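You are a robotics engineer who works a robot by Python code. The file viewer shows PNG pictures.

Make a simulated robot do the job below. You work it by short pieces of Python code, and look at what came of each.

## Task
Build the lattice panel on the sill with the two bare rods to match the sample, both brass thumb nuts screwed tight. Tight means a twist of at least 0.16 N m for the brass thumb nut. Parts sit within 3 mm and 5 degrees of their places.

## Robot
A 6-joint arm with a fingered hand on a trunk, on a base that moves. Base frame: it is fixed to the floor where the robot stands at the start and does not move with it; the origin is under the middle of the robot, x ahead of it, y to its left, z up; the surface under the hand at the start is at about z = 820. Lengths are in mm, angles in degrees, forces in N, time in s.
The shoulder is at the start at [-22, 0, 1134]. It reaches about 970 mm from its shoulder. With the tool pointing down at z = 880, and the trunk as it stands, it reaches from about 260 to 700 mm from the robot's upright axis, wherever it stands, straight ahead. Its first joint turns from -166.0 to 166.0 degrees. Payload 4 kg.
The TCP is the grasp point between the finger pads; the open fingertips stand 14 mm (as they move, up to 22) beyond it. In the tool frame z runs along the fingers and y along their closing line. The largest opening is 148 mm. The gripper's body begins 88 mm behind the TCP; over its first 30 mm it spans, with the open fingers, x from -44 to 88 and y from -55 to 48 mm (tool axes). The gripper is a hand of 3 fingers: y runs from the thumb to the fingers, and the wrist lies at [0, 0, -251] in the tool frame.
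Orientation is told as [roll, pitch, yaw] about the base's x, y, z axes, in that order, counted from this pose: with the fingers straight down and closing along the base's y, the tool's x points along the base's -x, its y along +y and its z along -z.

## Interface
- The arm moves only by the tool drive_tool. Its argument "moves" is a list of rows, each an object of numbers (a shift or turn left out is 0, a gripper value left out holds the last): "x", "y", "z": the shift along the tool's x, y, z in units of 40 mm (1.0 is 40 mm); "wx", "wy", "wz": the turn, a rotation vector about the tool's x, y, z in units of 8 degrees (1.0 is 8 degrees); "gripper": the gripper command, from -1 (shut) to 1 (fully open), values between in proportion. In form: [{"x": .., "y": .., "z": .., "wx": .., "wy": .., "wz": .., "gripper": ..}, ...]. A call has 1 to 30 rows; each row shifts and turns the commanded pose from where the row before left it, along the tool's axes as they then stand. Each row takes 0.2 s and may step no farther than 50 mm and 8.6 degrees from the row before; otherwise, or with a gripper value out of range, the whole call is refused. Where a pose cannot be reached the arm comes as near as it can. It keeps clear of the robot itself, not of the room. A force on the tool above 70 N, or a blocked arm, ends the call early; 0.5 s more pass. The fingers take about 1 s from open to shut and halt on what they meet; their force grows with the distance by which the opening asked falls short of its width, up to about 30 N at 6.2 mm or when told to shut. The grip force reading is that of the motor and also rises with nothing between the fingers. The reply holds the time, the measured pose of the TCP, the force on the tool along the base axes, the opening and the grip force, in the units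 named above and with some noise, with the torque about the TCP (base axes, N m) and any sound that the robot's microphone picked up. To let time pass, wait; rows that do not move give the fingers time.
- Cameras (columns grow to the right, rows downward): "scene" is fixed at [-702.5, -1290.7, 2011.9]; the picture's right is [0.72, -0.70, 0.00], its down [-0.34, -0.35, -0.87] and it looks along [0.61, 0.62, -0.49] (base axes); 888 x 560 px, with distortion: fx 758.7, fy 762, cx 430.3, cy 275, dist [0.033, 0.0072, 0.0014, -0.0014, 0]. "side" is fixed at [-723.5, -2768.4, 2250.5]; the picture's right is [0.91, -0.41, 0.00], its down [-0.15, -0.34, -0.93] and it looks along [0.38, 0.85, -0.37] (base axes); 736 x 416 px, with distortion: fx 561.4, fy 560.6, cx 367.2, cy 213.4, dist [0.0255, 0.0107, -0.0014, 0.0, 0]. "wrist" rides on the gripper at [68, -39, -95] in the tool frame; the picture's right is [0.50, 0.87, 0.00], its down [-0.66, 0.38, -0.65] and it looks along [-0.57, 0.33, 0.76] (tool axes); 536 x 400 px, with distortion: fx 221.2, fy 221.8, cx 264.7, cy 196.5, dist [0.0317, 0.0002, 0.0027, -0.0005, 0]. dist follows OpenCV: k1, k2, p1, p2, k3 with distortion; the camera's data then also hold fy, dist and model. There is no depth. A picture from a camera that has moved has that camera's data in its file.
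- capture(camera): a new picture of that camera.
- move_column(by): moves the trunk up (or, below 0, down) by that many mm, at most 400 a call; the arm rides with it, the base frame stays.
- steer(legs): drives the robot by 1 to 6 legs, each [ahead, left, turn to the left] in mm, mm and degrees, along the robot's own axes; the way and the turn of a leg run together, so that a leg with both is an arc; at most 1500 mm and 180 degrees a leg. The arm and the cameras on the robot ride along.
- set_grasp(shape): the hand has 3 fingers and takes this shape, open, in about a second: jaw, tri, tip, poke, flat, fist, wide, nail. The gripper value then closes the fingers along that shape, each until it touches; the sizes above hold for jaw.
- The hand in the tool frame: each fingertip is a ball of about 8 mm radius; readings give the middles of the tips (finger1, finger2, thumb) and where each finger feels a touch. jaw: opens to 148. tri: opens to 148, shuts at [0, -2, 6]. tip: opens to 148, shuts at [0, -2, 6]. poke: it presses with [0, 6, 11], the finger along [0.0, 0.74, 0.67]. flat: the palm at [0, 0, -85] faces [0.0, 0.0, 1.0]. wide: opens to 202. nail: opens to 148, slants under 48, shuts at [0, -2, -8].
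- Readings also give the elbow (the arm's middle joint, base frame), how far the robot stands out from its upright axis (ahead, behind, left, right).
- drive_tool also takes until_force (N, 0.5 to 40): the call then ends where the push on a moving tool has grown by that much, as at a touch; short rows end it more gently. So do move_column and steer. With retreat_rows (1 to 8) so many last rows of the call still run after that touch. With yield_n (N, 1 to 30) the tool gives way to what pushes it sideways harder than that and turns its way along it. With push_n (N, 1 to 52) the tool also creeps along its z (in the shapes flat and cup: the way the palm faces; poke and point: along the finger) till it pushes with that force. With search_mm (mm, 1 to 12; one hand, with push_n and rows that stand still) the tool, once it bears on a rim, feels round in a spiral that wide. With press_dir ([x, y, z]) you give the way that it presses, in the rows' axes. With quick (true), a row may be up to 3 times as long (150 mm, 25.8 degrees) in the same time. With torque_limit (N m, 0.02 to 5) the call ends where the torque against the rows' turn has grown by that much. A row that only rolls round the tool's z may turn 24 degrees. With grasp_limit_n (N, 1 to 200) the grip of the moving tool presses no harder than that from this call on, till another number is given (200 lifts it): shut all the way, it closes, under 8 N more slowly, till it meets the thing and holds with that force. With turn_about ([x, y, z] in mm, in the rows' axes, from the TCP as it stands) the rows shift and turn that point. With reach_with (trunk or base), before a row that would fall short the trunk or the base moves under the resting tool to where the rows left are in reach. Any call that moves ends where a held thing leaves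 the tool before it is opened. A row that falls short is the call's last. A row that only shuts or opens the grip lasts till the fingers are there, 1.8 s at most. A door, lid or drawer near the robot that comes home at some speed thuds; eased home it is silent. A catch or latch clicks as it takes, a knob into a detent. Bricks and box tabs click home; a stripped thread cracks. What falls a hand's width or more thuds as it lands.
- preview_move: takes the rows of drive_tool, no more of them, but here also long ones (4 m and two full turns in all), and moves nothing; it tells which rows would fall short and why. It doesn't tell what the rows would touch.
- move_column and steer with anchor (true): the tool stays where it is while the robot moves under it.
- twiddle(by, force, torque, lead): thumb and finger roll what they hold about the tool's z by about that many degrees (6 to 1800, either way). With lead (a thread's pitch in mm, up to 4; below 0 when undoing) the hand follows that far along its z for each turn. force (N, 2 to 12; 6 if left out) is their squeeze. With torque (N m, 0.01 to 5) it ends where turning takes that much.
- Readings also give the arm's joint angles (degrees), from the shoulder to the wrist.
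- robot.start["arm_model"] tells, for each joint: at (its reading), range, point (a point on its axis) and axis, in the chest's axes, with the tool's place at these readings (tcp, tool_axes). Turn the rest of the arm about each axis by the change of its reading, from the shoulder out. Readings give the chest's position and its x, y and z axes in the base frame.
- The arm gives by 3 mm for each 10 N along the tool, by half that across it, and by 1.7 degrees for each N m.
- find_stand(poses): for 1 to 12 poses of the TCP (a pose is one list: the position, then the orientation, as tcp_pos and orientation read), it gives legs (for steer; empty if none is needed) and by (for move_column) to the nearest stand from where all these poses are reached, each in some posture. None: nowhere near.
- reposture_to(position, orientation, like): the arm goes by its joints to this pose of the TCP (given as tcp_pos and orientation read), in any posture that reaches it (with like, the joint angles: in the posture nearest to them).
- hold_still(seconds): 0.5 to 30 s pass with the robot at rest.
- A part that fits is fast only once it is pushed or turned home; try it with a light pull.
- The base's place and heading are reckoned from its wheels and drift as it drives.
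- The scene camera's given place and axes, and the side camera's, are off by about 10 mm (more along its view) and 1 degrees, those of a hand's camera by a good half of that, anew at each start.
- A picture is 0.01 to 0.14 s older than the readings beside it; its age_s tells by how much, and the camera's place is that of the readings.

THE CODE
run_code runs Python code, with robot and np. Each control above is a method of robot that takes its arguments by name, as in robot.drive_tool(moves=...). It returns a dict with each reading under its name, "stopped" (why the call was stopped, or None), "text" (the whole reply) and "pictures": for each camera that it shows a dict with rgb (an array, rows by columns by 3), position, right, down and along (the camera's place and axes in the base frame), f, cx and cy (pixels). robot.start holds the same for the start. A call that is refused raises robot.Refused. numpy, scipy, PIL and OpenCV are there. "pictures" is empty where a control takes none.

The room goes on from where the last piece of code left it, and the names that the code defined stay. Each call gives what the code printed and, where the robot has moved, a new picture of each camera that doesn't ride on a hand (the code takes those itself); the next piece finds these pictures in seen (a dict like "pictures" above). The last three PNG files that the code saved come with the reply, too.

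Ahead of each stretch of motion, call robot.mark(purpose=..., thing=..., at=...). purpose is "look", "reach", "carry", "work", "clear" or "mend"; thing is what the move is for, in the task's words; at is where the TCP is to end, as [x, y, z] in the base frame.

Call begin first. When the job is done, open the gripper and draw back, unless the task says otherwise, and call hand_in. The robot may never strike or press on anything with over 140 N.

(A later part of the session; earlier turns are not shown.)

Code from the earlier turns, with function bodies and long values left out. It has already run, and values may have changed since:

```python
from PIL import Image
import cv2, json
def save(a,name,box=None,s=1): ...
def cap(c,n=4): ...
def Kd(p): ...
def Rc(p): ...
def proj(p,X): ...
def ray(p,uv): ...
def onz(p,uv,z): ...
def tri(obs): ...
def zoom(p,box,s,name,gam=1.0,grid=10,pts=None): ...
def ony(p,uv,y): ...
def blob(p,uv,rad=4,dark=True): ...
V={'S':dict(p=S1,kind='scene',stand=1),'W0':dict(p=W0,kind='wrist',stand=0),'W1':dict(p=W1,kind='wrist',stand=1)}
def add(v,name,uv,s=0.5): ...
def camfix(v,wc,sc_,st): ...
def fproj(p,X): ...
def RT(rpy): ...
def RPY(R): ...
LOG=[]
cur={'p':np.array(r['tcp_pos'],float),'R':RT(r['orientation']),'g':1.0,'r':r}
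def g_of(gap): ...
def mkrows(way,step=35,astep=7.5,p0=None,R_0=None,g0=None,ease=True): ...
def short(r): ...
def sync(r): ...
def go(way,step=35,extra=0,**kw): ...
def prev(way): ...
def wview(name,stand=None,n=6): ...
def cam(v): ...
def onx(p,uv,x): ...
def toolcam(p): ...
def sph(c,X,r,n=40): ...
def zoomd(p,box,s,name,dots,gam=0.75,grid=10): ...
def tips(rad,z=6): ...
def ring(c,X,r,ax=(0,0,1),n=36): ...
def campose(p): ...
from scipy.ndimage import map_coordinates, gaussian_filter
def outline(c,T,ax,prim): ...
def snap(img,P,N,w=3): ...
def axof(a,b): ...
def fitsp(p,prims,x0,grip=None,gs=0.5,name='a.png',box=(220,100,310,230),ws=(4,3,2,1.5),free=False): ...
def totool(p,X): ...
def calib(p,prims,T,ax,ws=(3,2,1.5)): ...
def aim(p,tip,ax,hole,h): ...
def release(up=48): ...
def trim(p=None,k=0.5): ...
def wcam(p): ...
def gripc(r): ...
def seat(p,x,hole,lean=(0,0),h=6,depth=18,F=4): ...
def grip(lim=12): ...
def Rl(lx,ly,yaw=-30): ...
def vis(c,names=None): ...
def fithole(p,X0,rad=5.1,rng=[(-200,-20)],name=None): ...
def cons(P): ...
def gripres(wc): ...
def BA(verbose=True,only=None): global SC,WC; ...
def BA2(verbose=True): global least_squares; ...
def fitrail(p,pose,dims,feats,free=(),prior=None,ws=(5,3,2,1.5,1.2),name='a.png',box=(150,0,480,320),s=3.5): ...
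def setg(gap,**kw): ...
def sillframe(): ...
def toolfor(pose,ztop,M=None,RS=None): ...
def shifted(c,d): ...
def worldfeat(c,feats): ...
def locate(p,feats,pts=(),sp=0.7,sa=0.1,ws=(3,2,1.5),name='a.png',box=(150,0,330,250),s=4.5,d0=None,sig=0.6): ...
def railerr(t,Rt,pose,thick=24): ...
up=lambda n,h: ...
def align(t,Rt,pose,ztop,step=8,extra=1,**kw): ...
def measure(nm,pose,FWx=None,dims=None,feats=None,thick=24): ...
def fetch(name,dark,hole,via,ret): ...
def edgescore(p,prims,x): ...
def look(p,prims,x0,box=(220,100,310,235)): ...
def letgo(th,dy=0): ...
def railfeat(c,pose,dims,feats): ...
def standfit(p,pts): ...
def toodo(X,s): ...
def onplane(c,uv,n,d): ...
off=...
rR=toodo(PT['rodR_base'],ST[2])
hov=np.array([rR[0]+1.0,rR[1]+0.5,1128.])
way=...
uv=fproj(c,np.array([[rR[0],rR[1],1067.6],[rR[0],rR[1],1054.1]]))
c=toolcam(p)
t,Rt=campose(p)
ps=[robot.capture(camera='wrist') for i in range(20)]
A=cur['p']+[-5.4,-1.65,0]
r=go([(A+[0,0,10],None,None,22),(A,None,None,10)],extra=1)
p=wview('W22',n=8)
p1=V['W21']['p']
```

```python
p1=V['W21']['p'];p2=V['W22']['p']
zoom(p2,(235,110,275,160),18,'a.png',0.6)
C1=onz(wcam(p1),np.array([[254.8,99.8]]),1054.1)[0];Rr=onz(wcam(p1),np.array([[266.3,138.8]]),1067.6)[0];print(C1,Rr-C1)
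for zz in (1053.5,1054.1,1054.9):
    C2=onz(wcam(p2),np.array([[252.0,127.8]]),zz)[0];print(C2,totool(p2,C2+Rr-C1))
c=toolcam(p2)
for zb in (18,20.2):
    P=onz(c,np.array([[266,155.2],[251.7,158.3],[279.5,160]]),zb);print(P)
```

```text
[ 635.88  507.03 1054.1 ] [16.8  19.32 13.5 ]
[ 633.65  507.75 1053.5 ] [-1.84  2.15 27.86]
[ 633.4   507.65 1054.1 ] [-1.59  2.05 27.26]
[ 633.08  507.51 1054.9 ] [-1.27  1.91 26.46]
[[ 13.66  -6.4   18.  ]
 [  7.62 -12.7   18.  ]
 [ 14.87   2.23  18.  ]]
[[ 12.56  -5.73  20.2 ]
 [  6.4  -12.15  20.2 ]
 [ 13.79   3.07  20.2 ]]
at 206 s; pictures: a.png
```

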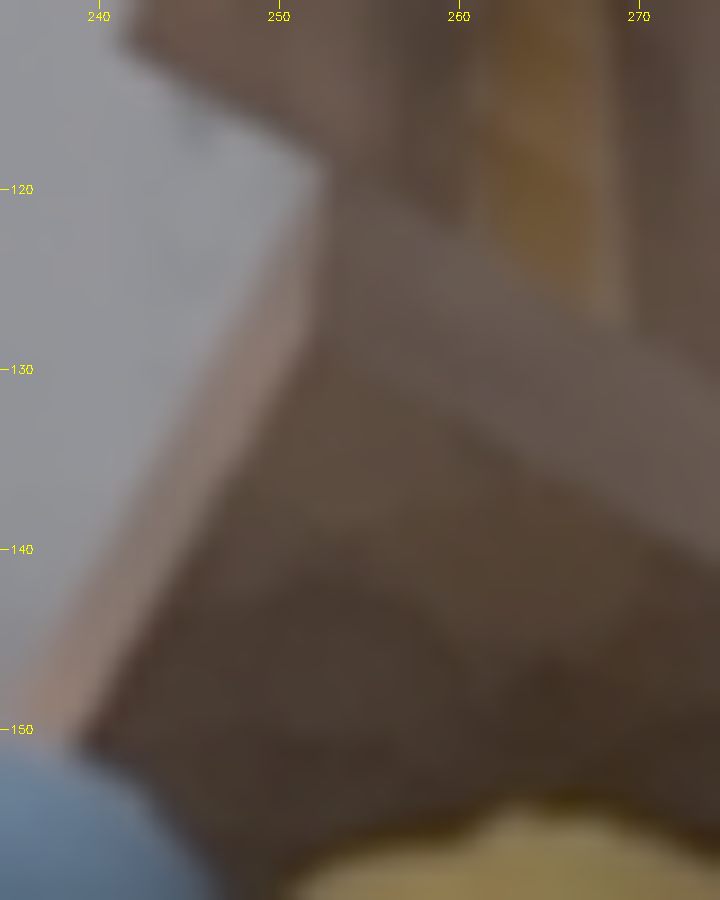

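```python
B=cur['p']+[0.5,0.6,-3];C=B.copy();C[2]=1077
robot.mark(purpose='carry',thing='brass thumb nut',at=[651,525,1085])
r=go([(B,None,None,3),(C,None,None,2)],extra=2,until_force=3)
print(r['fingertips'])
p=wview('W23',n=8);print(campose(p)[0])
zoom(p,(215,100,325,220),8,'b.png',0.6)
```

```text
t 207.8 tcp [649.5, 524.4, 1088.5] [-0.1, 0.0, -0.4] F [0.6, 0.0, 1.1] T [-0.01, 0.02, 0.03] gap 24.5 9.9 stop: stopped in row 6: the force on the tool changed by as much as was asked; the commanded pose now lies on the row's line, as far along as the tool got
    ['touch: [[12.2, 7.9, 4.5], [-9.8, 7.4, 4.7], [2.3, -13.4, 4.1]]', "joints allow a turn about the tool's z of: [210.0, -130.0]", "stopped in row 6: the force on the tool changed by as much as was asked; the commanded pose now lies on the row's line, as far along as the tool got"]
[[16.9, 10.3, 4.8], [-15.2, 9.2, 6.6], [0.1, -18.7, 4.6]]
[ 650.61  525.03 1089.01]
at 208 s; pictures: scene, side, b.png
```

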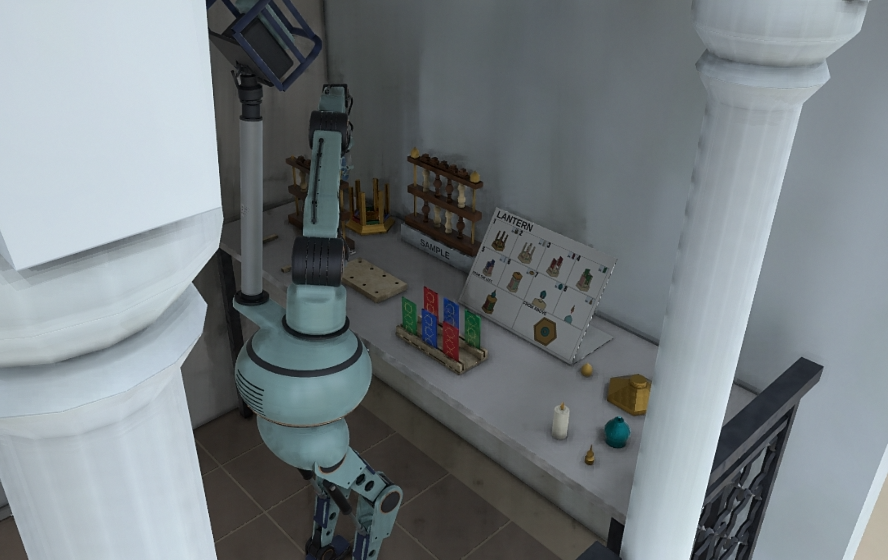

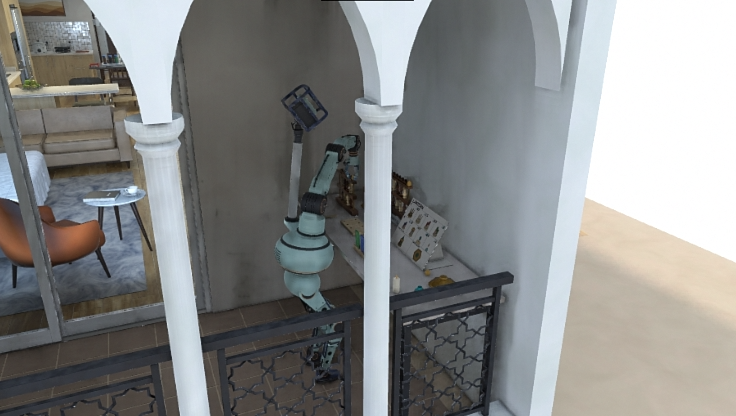

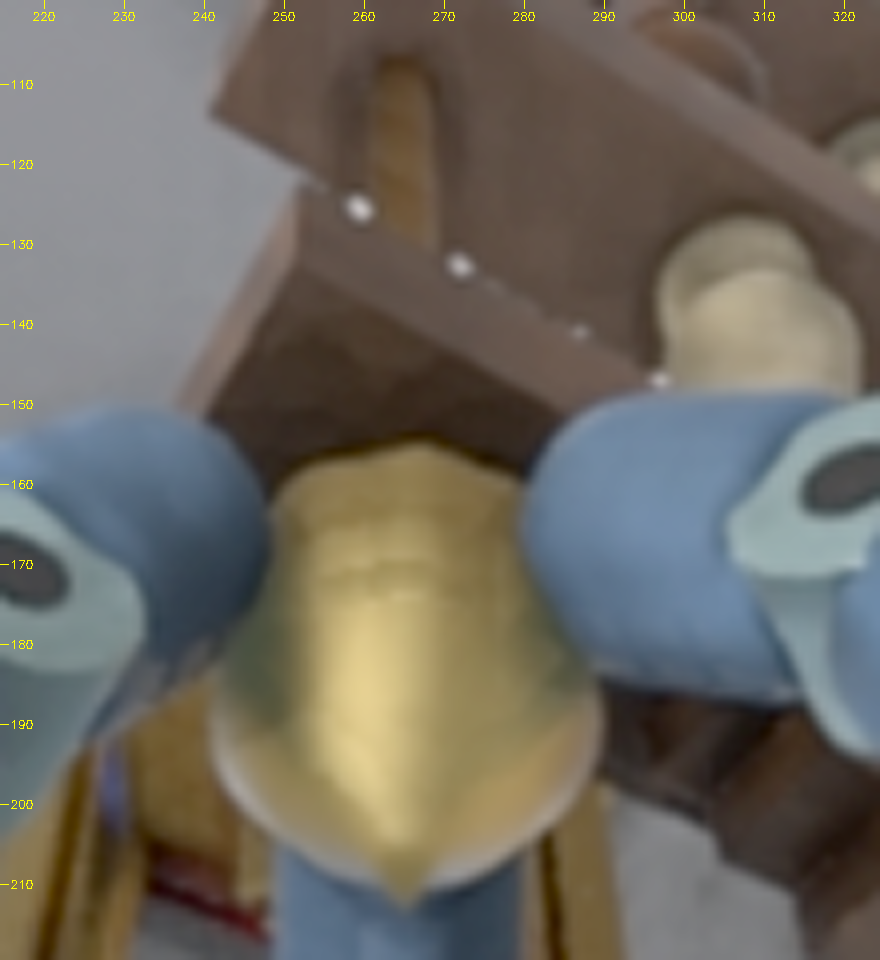

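```python
p3=V['W23']['p']
def edgefit(p,segs,w=2.0):
    img=p['rgb'].astype(float);L=[]
    for a,b in segs:
        a=np.array(a,float);b=np.array(b,float)
        for it in range(3):
            ts=np.linspace(0,1,25)[:,None];P=a+(b-a)*ts;t=(b-a)/np.linalg.norm(b-a);N=np.tile([t[1],-t[0]],(25,1))
            ss=np.arange(-w,w+.01,0.1);Q=P[:,None]+N[:,None]*ss[None,:,None]
            v=np.stack([map_coordinates(img[...,k],[Q[...,1],Q[...,0]],order=3,mode='nearest',prefilter=False) for k in range(3)],-1)
            g=np.linalg.norm(np.gradient(v,axis=1),axis=2)
            from scipy.ndimage import gaussian_filter
            g=gaussian_filter(g,(1.5,2));d=ss[g.argmax(1)]
            k=np.polyfit(ts[:,0],d,1);a,b=a+N[0]*k[1],b+N[0]*(k[0]+k[1])
        L.append((a,b))
    return L
def corner(p,segs,z):
    L=edgefit(p,segs);c=wcam(p)
    W=[onz(c,np.array(l),z) for l in L]
    print([np.round(l,1).tolist() for l in L])
    return W
for nm,segs in (('W21',[((253,104),(240,129)),((258,102),(300,126))]),('W22',[((250.5,131),(241,148)),((255,130),(283,146))]),('W23',[((250.5,134),(242,149)),((255,134),(281,149))])):
    p=V[nm]['p'];W=corner(p,segs,1054.1)
    e=np.array([np.sin(np.radians(0.9)),np.cos(np.radians(0.9)),0]);f=np.array([e[1],-e[0],0])
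    Cc=e*(W[0].mean(0)@e)+f*(W[1].mean(0)@f);Cc[2]=1054.1
    if nm=='W21': off=onz(wcam(p),np.array([[266.3,138.8]]),1067.6)[0]-Cc;print('off',off)
    print(nm,Cc,totool(p,Cc+off),campose(p)[0])
```

```text
[[[252.5, 103.8], [238.4, 128.2]], [[257.8, 102.3], [299.2, 127.5]]]
off [16.36 19.78 13.5 ]
W21 [ 636.32  506.57 1054.1 ] [ 4.75 -0.43 60.51] [ 657.4   526.94 1128.11]
[[[250.1, 130.8], [240.3, 147.6]], [[255.0, 130.0], [283.1, 145.8]]]
W22 [ 633.8   507.47 1054.1 ] [-1.55  2.34 27.26] [ 648.61  524.92 1094.86]
[[[250.2, 133.8], [241.5, 148.7]], [[254.8, 134.3], [281.1, 148.8]]]
W23 [ 636.05  507.55 1054.1 ] [-1.72  2.32 21.42] [ 650.61  525.03 1089.01]
at 208 s; pictures: none, as the robot has not moved
```

```python
robot.mark(purpose='work',thing='brass thumb nut',at=[651,525,1086])
r=robot.drive_tool(moves=[dict(x=0.0)]*4,push_n=4,search_mm=3,grasp_limit_n=16);LOG.append(r);sync(r);short(r)
print(r['fingertips'])
p=wview('W24',n=8);print(campose(p)[0])
zoom(p,(215,100,325,220),8,'b.png',0.6)
```

```text
t 218.8 tcp [652.4, 525.9, 1080.3] [0.0, -0.3, 0.2] F [1.2, 0.8, 0.8] T [-0.03, -0.05, 0.01] gap 24.2 16.0 stop: stopped in row 4: it sank and bears again, or is held from two sides; the commanded pose is now the measured one
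    ['mean force: [-0.01, 0.22, 1.02]', 'touch: [[12.4, 8.5, 4.5], [-10.1, 7.3, 5.8], [2.6, -13.2, 3.7]]', "joints allow a turn about the tool's z of: [210.0, -130.0]", 'the tool went since the first touch: [2.9, 1.0, -7.8]', 'stopped in row 4: it sank and bears again, or is held from two sides; the commanded pose is now the measured one']
[[16.9, 10.3, 4.8], [-14.1, 9.0, 5.3], [-0.2, -18.0, 5.2]]
[ 651.8   525.43 1080.91]
at 219 s; pictures: scene, side, b.png
```

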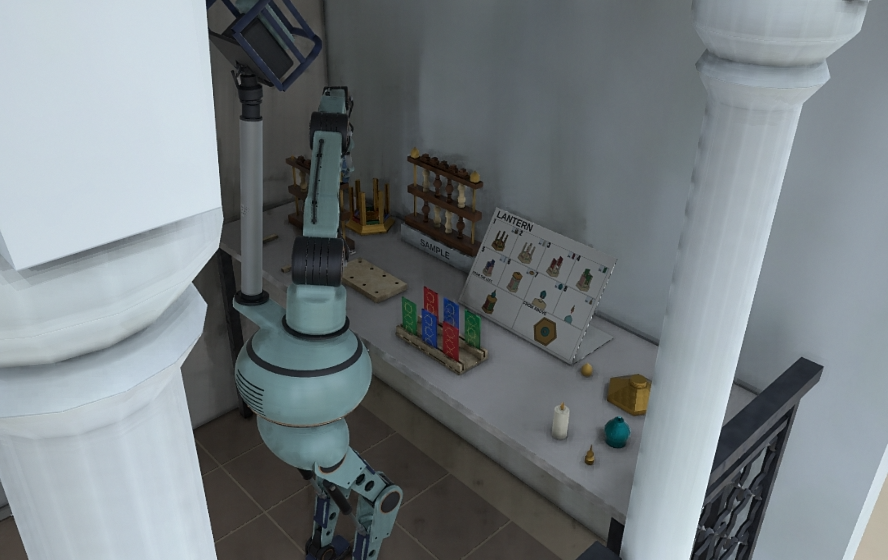

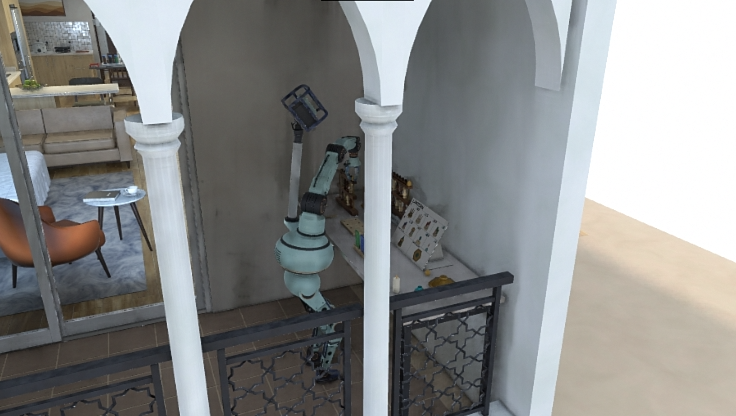

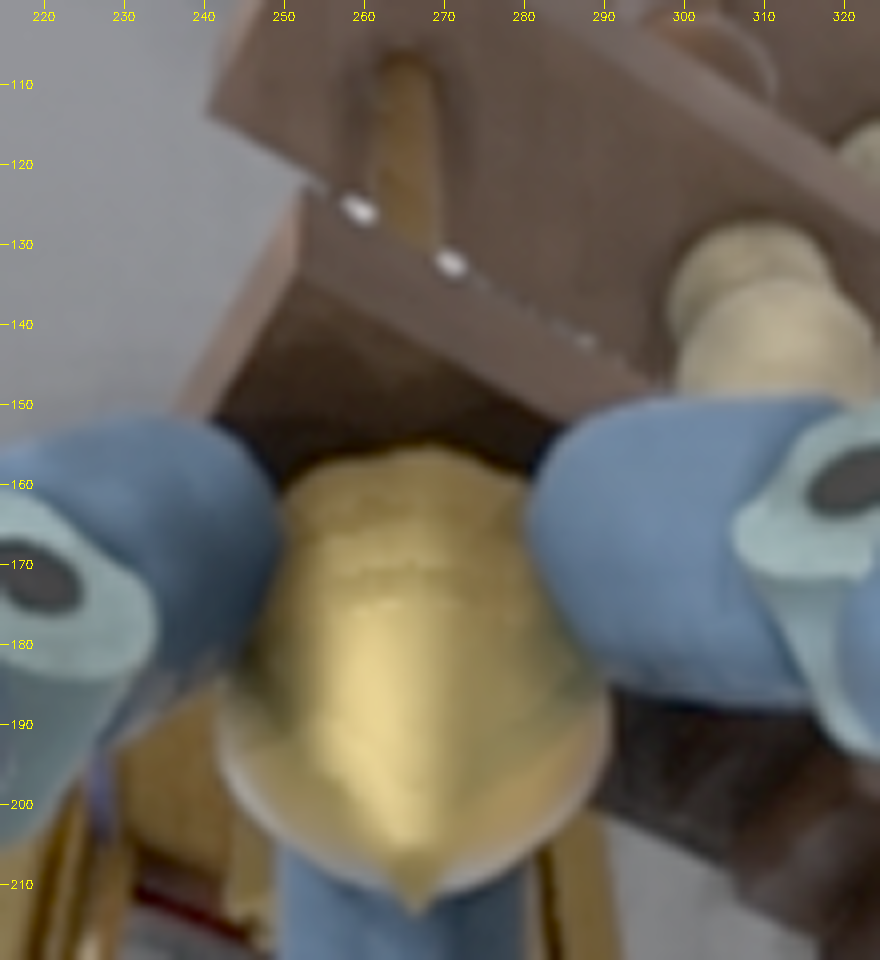

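```python
robot.mark(purpose='work',thing='brass thumb nut',at=[652,526,1076])
r=robot.twiddle(by=30,lead=1.25,torque=0.2,force=6);LOG.append(r);sync(r);print(r['text'])
p=wview('W25',n=8);print(campose(p)[0])
zoom(p,(215,100,325,220),8,'b.png',0.6)
Image.fromarray(cv2.resize(p['rgb'],None,fx=2,fy=2,interpolation=cv2.INTER_CUBIC)).save('a.png')
```

```text
t: 224.4
tcp_pos: [652.3, 526.1, 1080.1]
orientation: [0.0, -0.1, -30.0]
wrist_force: [1.2, -0.6, 0.0]
mean force: [-0.15, -0.09, 0.04]
torque: [-0.01, 0.02, -0.01]
finger_gap: 35.3
finger_force: 0.1
shape: tip
fingertips: [[22.7, 13.3, 6.1], [-22.7, 13.0, 5.1], [0.1, -26.5, 6.2]]
joint angles: [-49.2, 45.1, 0.0, 49.0, -5.6, 81.4, -10.1]
elbow: [426.2, 264.8, 1346.6]
trunk travel left (down, up): [-282.0, 34.0]
robot x, y, heading: [228.0, 39.5, -0.2]
stands out: [489.0, 272.0, 546.0, 260.0]
chest position: [176.2, 41.4, 1137.1]
chest axes: [[0.9923, -0.0002, -0.1236], [0.0002, 1.0, 0.0], [0.1236, 0.0, 0.9923]]
fingers rolled: 30.0
strokes: 1
[ 652.83  526.25 1080.16]
at 224 s; pictures: scene, side, b.png, a.png
```

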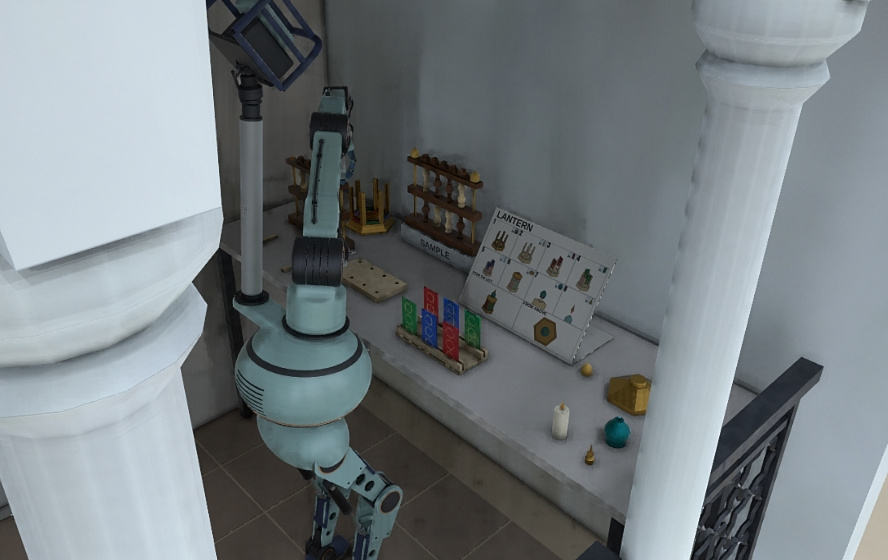

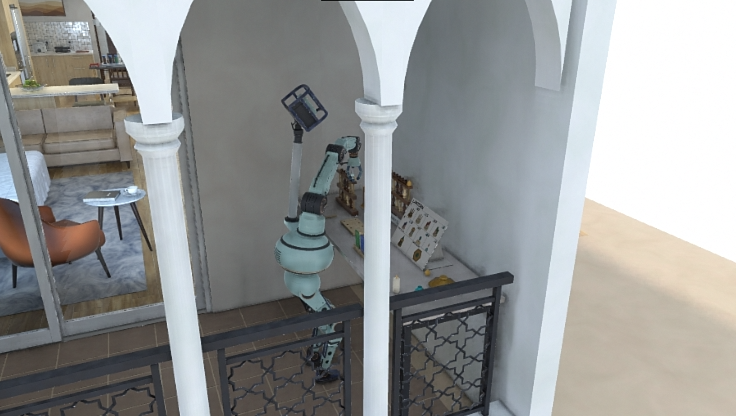

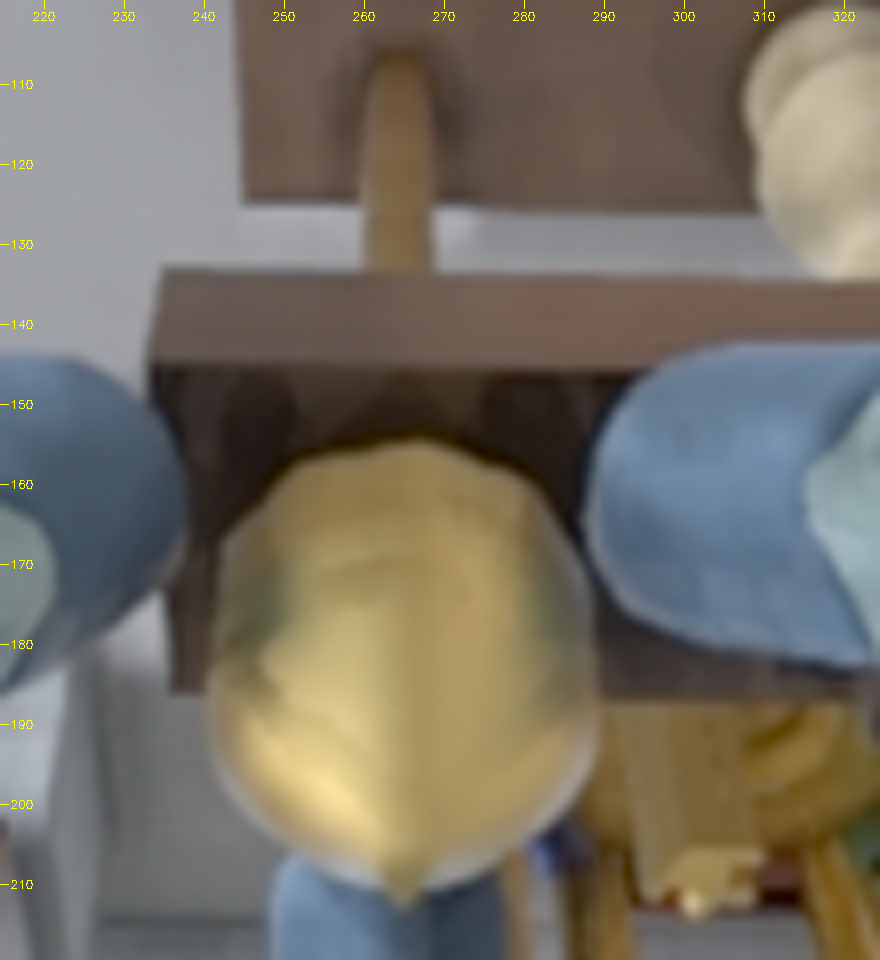

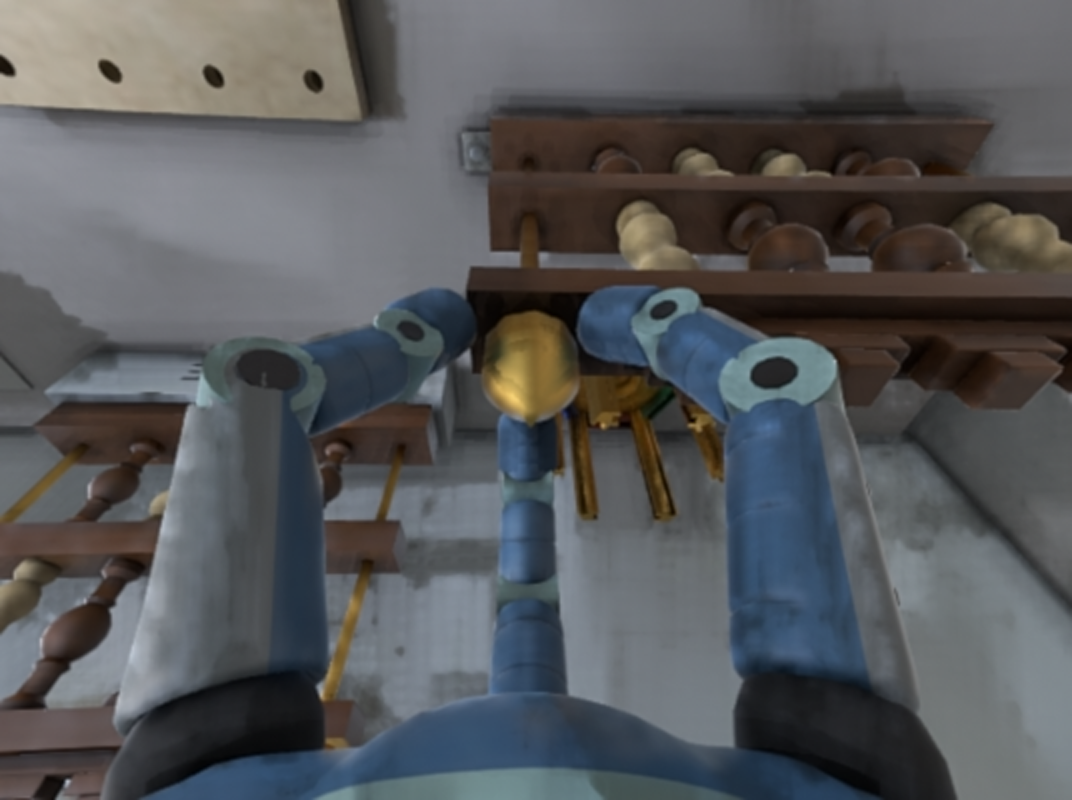

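```python
GOP=g_of(33)
def roll(deg,g=None):
    n=max(1,int(np.ceil(abs(deg)/23.9)));return [dict(wz=deg/n/8) for i in range(n)]
def strokes(n,hi=33.5,lo=-36.5,lim=8,tq=0.15,endopen=True,**kw):
    yaw=RPY(cur['R'])[2];rows=[]
    for i in range(n):
        rows+=roll(yaw-hi)+[dict(gripper=-1)]+roll(hi-lo)
        if i<n-1 or endopen: rows+=[dict(gripper=GOP)]
        yaw=lo
    t0=cur['r']['t']
    r=robot.drive_tool(moves=rows,grasp_limit_n=lim,torque_limit=tq,**kw);LOG.append(r);sync(r);short(r);print('dt',round(r['t']-t0,1),len(rows),r['fingertips']);return r
r=strokes(3)
p=wview('W26',n=8);print(campose(p)[0])
zoom(p,(215,100,325,220),8,'b.png',0.6)
```

```text
t 233.8 tcp [652.3, 526.0, 1080.0] [0.0, -0.1, -36.3] F [-0.2, -0.5, 0.0] T [0.0, -0.01, -0.01] gap 31.0 0.1 stop: None
    ["joints allow a turn about the tool's z of: [170.0, -160.0]"]
dt 9.4 24 [[22.0, 11.8, 5.8], [-21.0, 12.2, 5.9], [-0.1, -23.9, 5.8]]
[ 653.51  526.12 1080.15]
at 234 s; pictures: scene, side, b.png
```

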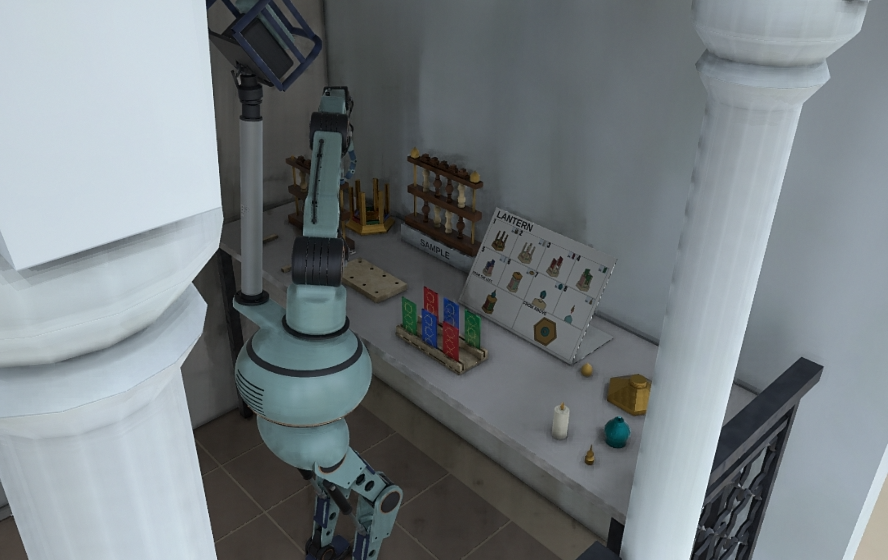

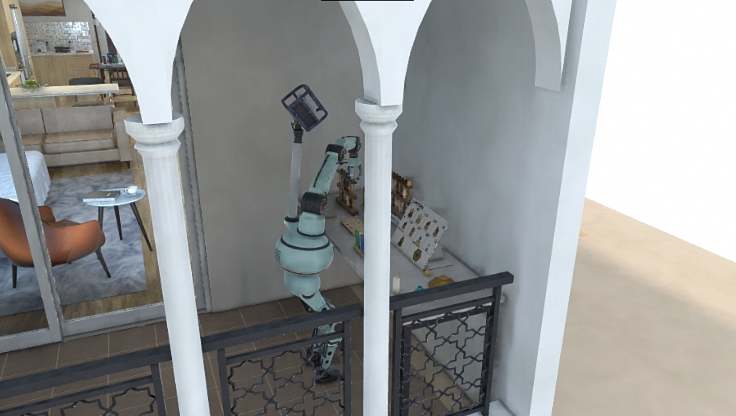

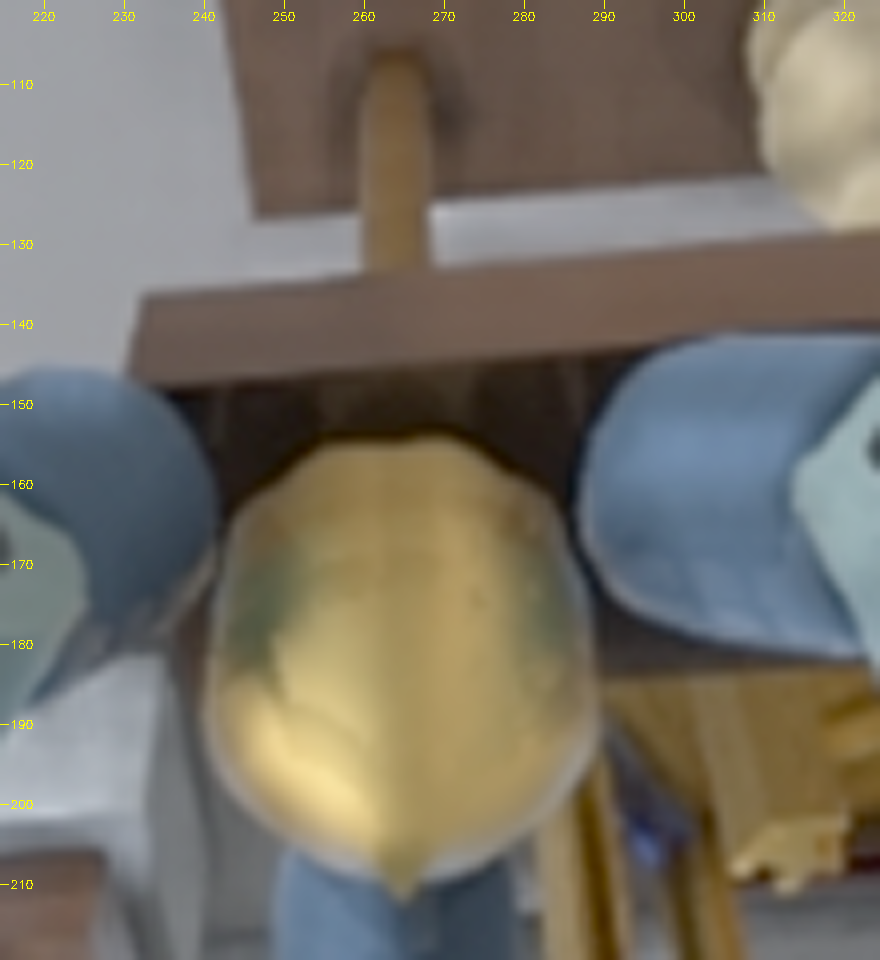

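```python
def nuth(p):
    img=p['rgb'].astype(float)
    def ev(u0,u1,v0,v1):
        pr=img[v0:v1,u0:u1].mean(1);vs=np.arange(0,v1-v0-1,0.05)
        q=np.stack([map_coordinates(pr[:,k],[vs],order=3,mode='nearest') for k in range(3)],-1)
        g=np.linalg.norm(np.gradient(q,axis=0),axis=1);return v0+vs[g.argmax()]
    return dict(railtop=round(ev(258,272,141,150),2),railbot=round(ev(272,280,128,138),2),domeL=round(ev(252,258,198,213),2),domeR=round(ev(272,277,200,213),2),base=round(ev(256,274,148,160),2))
print(nuth(V['W25']['p']),nuth(V['W26']['p']),sep='\n')
for k in range(2):
    r=strokes(3)
    p=wview('W27_%d'%k,n=8);print(nuth(p))
    if r['stopped']: break
zoom(p,(215,100,325,220),8,'b.png',0.6)
```

```text
{'railtop': np.float64(145.3), 'railbot': np.float64(133.55), 'domeL': np.float64(208.7), 'domeR': np.float64(209.05), 'base': np.float64(155.7)}
{'railtop': np.float64(145.25), 'railbot': np.float64(132.3), 'domeL': np.float64(207.75), 'domeR': np.float64(208.05), 'base': np.float64(155.2)}
t 243.4 tcp [652.9, 526.3, 1080.6] [0.4, 0.0, -36.4] F [0.4, 1.2, 1.1] T [-0.02, -0.02, 0.03] gap 33.3 0.0 stop: None
    ["joints allow a turn about the tool's z of: [170.0, -160.0]"]
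dt 9.6 24 [[22.0, 11.8, 5.8], [-20.1, 12.8, 5.5], [-0.1, -23.9, 5.8]]
{'railtop': np.float64(143.65), 'railbot': np.float64(130.7), 'domeL': np.float64(205.7), 'domeR': np.float64(205.55), 'base': np.float64(153.25)}
t 252.9 tcp [652.8, 525.9, 1080.7] [0.0, -0.2, -36.6] F [-1.0, 0.1, -0.4] T [0.01, 0.01, 0.02] gap 30.3 0.1 stop: None
    ["joints allow a turn about the tool's z of: [170.0, -160.0]"]
dt 9.5 24 [[22.0, 11.8, 5.8], [-21.1, 13.0, 5.8], [-0.1, -23.9, 5.8]]
{'railtop': np.float64(143.65), 'railbot': np.float64(130.75), 'domeL': np.float64(198.75), 'domeR': np.float64(205.0), 'base': np.float64(152.4)}
at 253 s; pictures: scene, side, b.png
```

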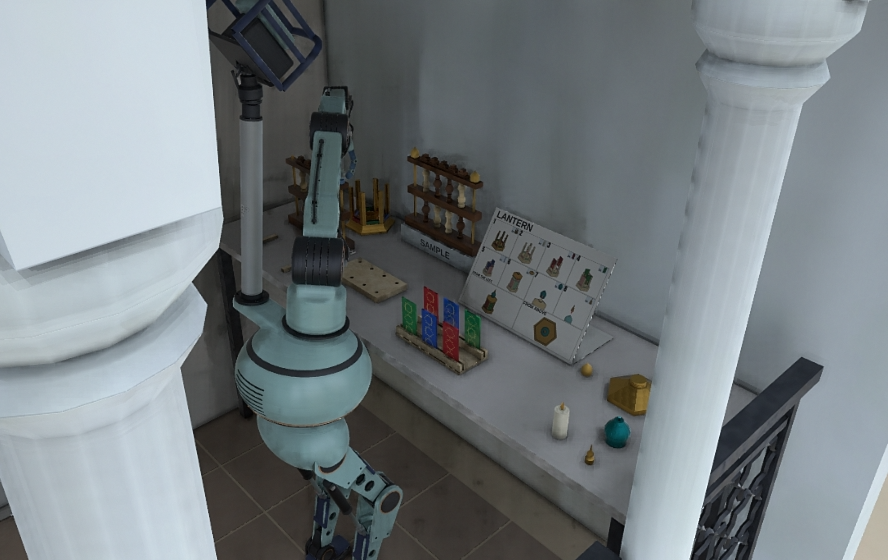

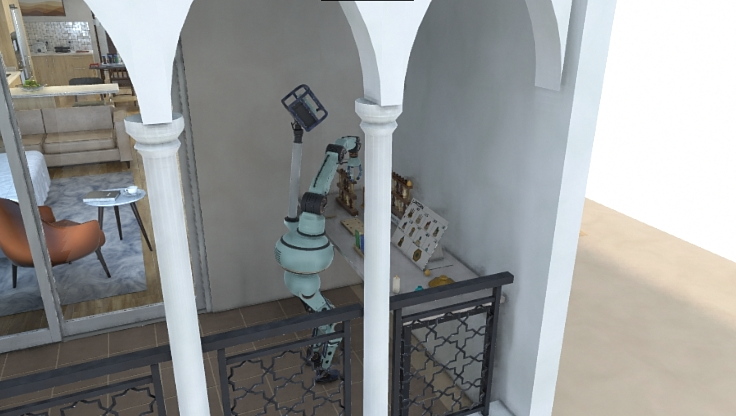

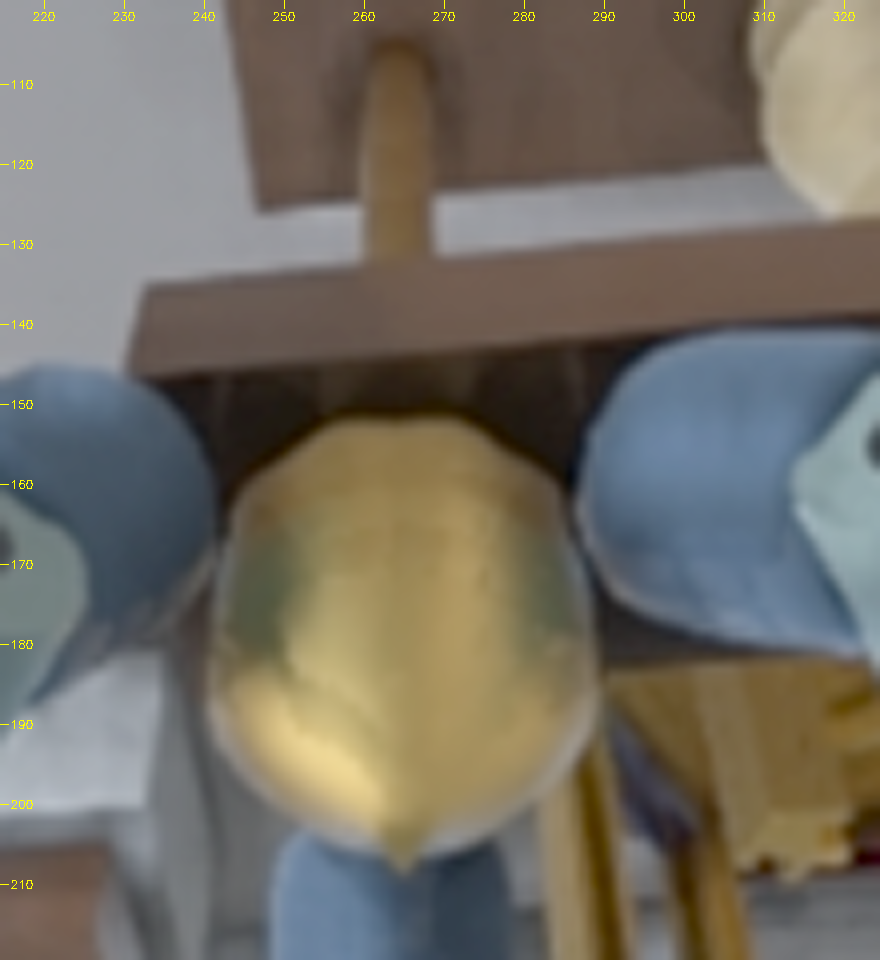

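```python
def strokes(n,hi=33.5,lo=-36.5,lim=8,tq=0.15,endopen=True,dz=0,**kw):
    yaw=RPY(cur['R'])[2];rows=[]
    if abs(yaw-lo)<1: yaw=lo
    for i in range(n):
        if i==0 and dz: rows+=[dict(z=dz/40,wz=-1.0)];yaw+=8
        rows+=roll(yaw-hi)+[dict(gripper=-1)]+roll(hi-lo)
        if i<n-1 or endopen: rows+=[dict(gripper=GOP)]
        yaw=lo
    t0=cur['r']['t']
    r=robot.drive_tool(moves=rows,grasp_limit_n=lim,torque_limit=tq,**kw);LOG.append(r);sync(r);short(r);print('dt',round(r['t']-t0,1),len(rows),r['fingertips']);return r
def gapmm(p,zr=1054.1):
    h=nuth(p);c=toolcam(p);zt=campose(p)[0][2]-zr
    E=onz(c,np.array([[265,h['railtop']]]),zt)[0];d=np.array([0.866,-0.5])
    e=E[:2]@d-16.1+13.6
    zs=np.arange(10,35,0.05);B=np.array([onz(c,np.array([[265,h['base']]]),z)[0][:2]@d for z in zs])
    zb=zs[np.abs(B-e).argmin()];return round(zt-zb,2),round(zb,1),round(h['domeR']-h['railtop'],2)
for k in ('W26','W27_0','W27_1'):print(gapmm(V[k]['p']))
for k in range(3):
    r=strokes(3,dz=0.9)
    p=wview('W28_%d'%k,n=8);print(nuth(p),gapmm(p))
    if r['stopped']: break
zoom(p,(215,100,325,220),8,'b.png',0.6)
```

```text
(np.float64(7.45), np.float64(18.6), np.float64(62.8))
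(np.float64(7.05), np.float64(19.2), np.float64(61.9))
(np.float64(6.1), np.float64(20.5), np.float64(61.35))
t 262.8 tcp [653.2, 525.6, 1078.8] [0.0, 0.0, -36.6] F [-0.9, 0.5, 0.9] T [-0.01, -0.04, 0.0] gap 32.1 0.0 stop: None
    ["joints allow a turn about the tool's z of: [170.0, -160.0]"]
dt 9.9 25 [[22.0, 11.8, 5.8], [-21.1, 13.0, 5.8], [-0.1, -23.9, 5.8]]
{'railtop': np.float64(145.45), 'railbot': np.float64(132.5), 'domeL': np.float64(205.9), 'domeR': np.float64(206.45), 'base': np.float64(153.55)} (np.float64(5.25), np.float64(20.1), np.float64(61.0))
t 273.1 tcp [652.5, 525.6, 1077.3] [0.3, -0.2, -36.4] F [0.2, 0.5, 0.6] T [0.0, 0.01, -0.03] gap 33.0 0.1 stop: None
    ["joints allow a turn about the tool's z of: [170.0, -160.0]"]
dt 10.3 25 [[21.1, 11.8, 5.5], [-20.4, 12.3, 4.7], [-0.1, -23.9, 5.8]]
{'railtop': np.float64(147.0), 'railbot': np.float64(133.65), 'domeL': np.float64(206.6), 'domeR': np.float64(207.05), 'base': np.float64(154.55)} (np.float64(4.61), np.float64(20.6), np.float64(60.05))
t 282.7 tcp [652.9, 526.2, 1077.2] [0.1, -0.2, -36.3] F [0.1, -0.1, 0.6] T [-0.01, -0.01, -0.03] gap 32.2 0.1 stop: None
    ["joints allow a turn about the tool's z of: [170.0, -160.0]"]
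dt 9.6 25 [[21.6, 12.4, 5.7], [-20.4, 12.3, 4.7], [-0.1, -23.9, 5.8]]
{'railtop': np.float64(146.35), 'railbot': np.float64(133.15), 'domeL': np.float64(206.25), 'domeR': np.float64(205.55), 'base': np.float64(153.5)} (np.float64(4.11), np.float64(20.4), np.float64(59.2))
at 283 s; pictures: scene, side, b.png
```

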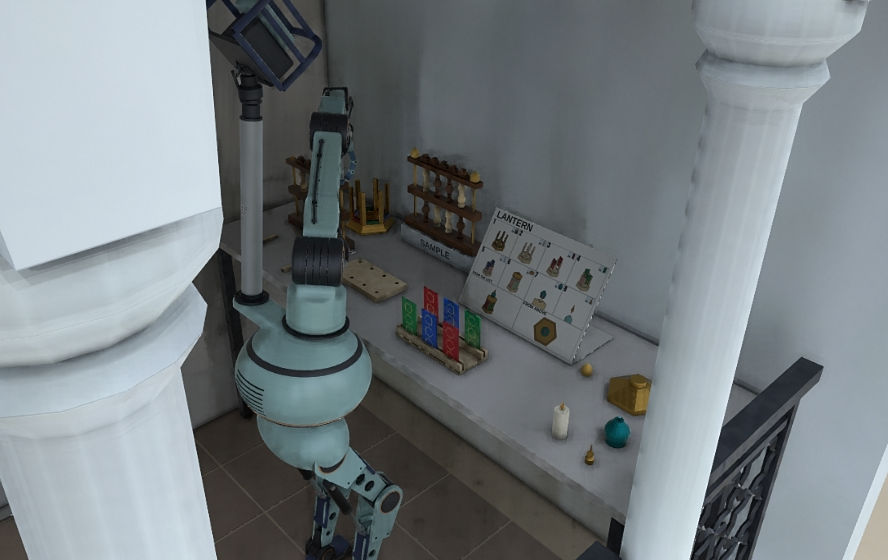

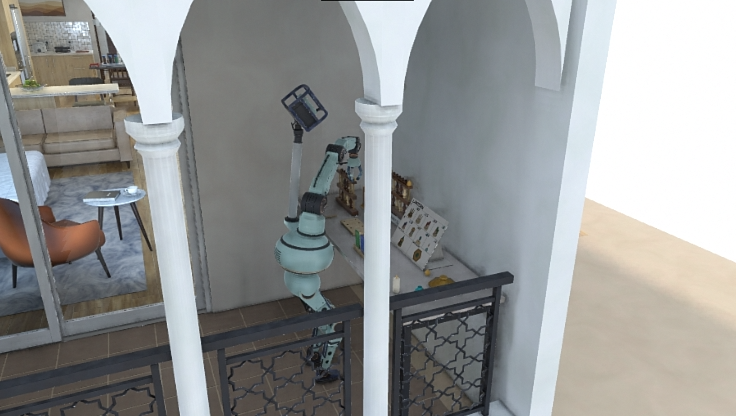

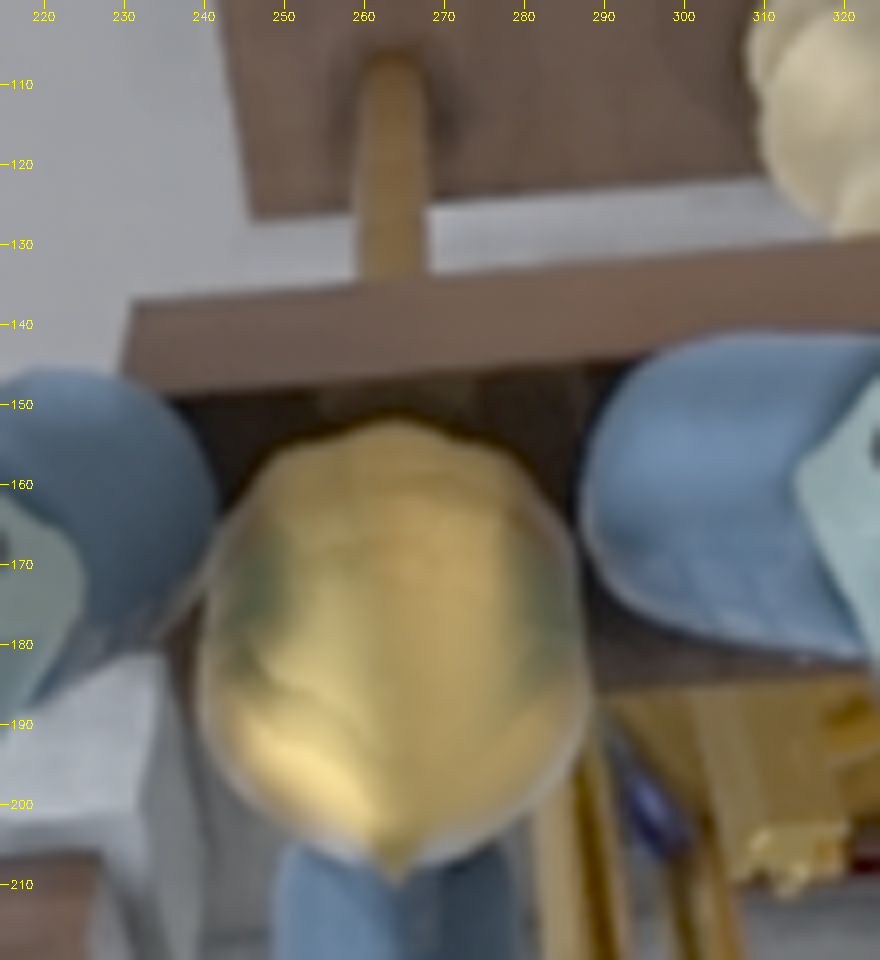

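```python
def strokes(n,hi=33.5,lo=-36.5,lim=8,tq=0.15,endopen=True,dz=0,nf=3,**kw):
    yaw=RPY(cur['R'])[2];rows=[]
    if abs(yaw-lo)<1: yaw=lo
    for i in range(n):
        if i==0 and dz: rows+=[dict(z=dz/40,wz=-1.0)];yaw+=8
        rows+=roll(yaw-hi)+[dict(gripper=-1)]+[dict(wz=(hi-lo)/nf/8) for j in range(nf)]
        if i<n-1 or endopen: rows+=[dict(gripper=GOP)]
        yaw=lo
    t0=cur['r']['t']
    r=robot.drive_tool(moves=rows,grasp_limit_n=lim,torque_limit=tq,**kw);LOG.append(r);sync(r);short(r);print('dt',round(r['t']-t0,1),len(rows),r['fingertips']);return r
for k in range(3):
    r=strokes(3,tq=0.1,nf=4)
    p=wview('W29_%d'%k,n=8)
    if r['stopped']: break
    print(nuth(p),gapmm(p))
zoom(p,(215,100,325,220),8,'b.png',0.6)
```

```text
t 292.8 tcp [653.2, 525.2, 1076.4] [0.1, -0.3, -36.5] F [-0.4, -0.8, -0.4] T [-0.03, 0.01, 0.0] gap 32.5 0.0 stop: None
    ["joints allow a turn about the tool's z of: [170.0, -160.0]"]
dt 10.1 27 [[20.9, 11.2, 6.1], [-20.8, 11.7, 6.0], [-0.1, -23.9, 5.8]]
{'railtop': np.float64(147.1), 'railbot': np.float64(133.65), 'domeL': np.float64(198.75), 'domeR': np.float64(206.45), 'base': np.float64(153.45)} (np.float64(3.12), np.float64(20.0), np.float64(59.35))
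t 303.1 tcp [653.7, 525.4, 1076.5] [0.0, -0.2, -36.7] F [-0.2, -0.4, -0.2] T [0.03, 0.0, 0.0] gap 34.0 0.0 stop: None
    ["joints allow a turn about the tool's z of: [170.0, -160.0]"]
dt 10.3 27 [[20.9, 11.2, 6.1], [-20.8, 13.2, 6.9], [-0.5, -22.8, 5.2]]
{'railtop': np.float64(146.35), 'railbot': np.float64(132.95), 'domeL': np.float64(198.75), 'domeR': np.float64(205.45), 'base': np.float64(152.8)} (np.float64(3.26), np.float64(21.0), np.float64(59.1))
t 313.6 tcp [653.5, 525.6, 1076.6] [0.0, -0.2, -36.7] F [-0.3, 0.1, -0.3] T [-0.02, 0.0, -0.01] gap 32.1 0.0 stop: None
    ["joints allow a turn about the tool's z of: [170.0, -160.0]"]
dt 10.5 27 [[21.9, 10.0, 5.9], [-19.8, 13.4, 6.5], [0.5, -23.3, 6.3]]
{'railtop': np.float64(146.5), 'railbot': np.float64(133.3), 'domeL': np.float64(205.6), 'domeR': np.float64(205.45), 'base': np.float64(153.05)} (np.float64(3.39), np.float64(20.9), np.float64(58.95))
at 314 s; pictures: scene, side, b.png
```

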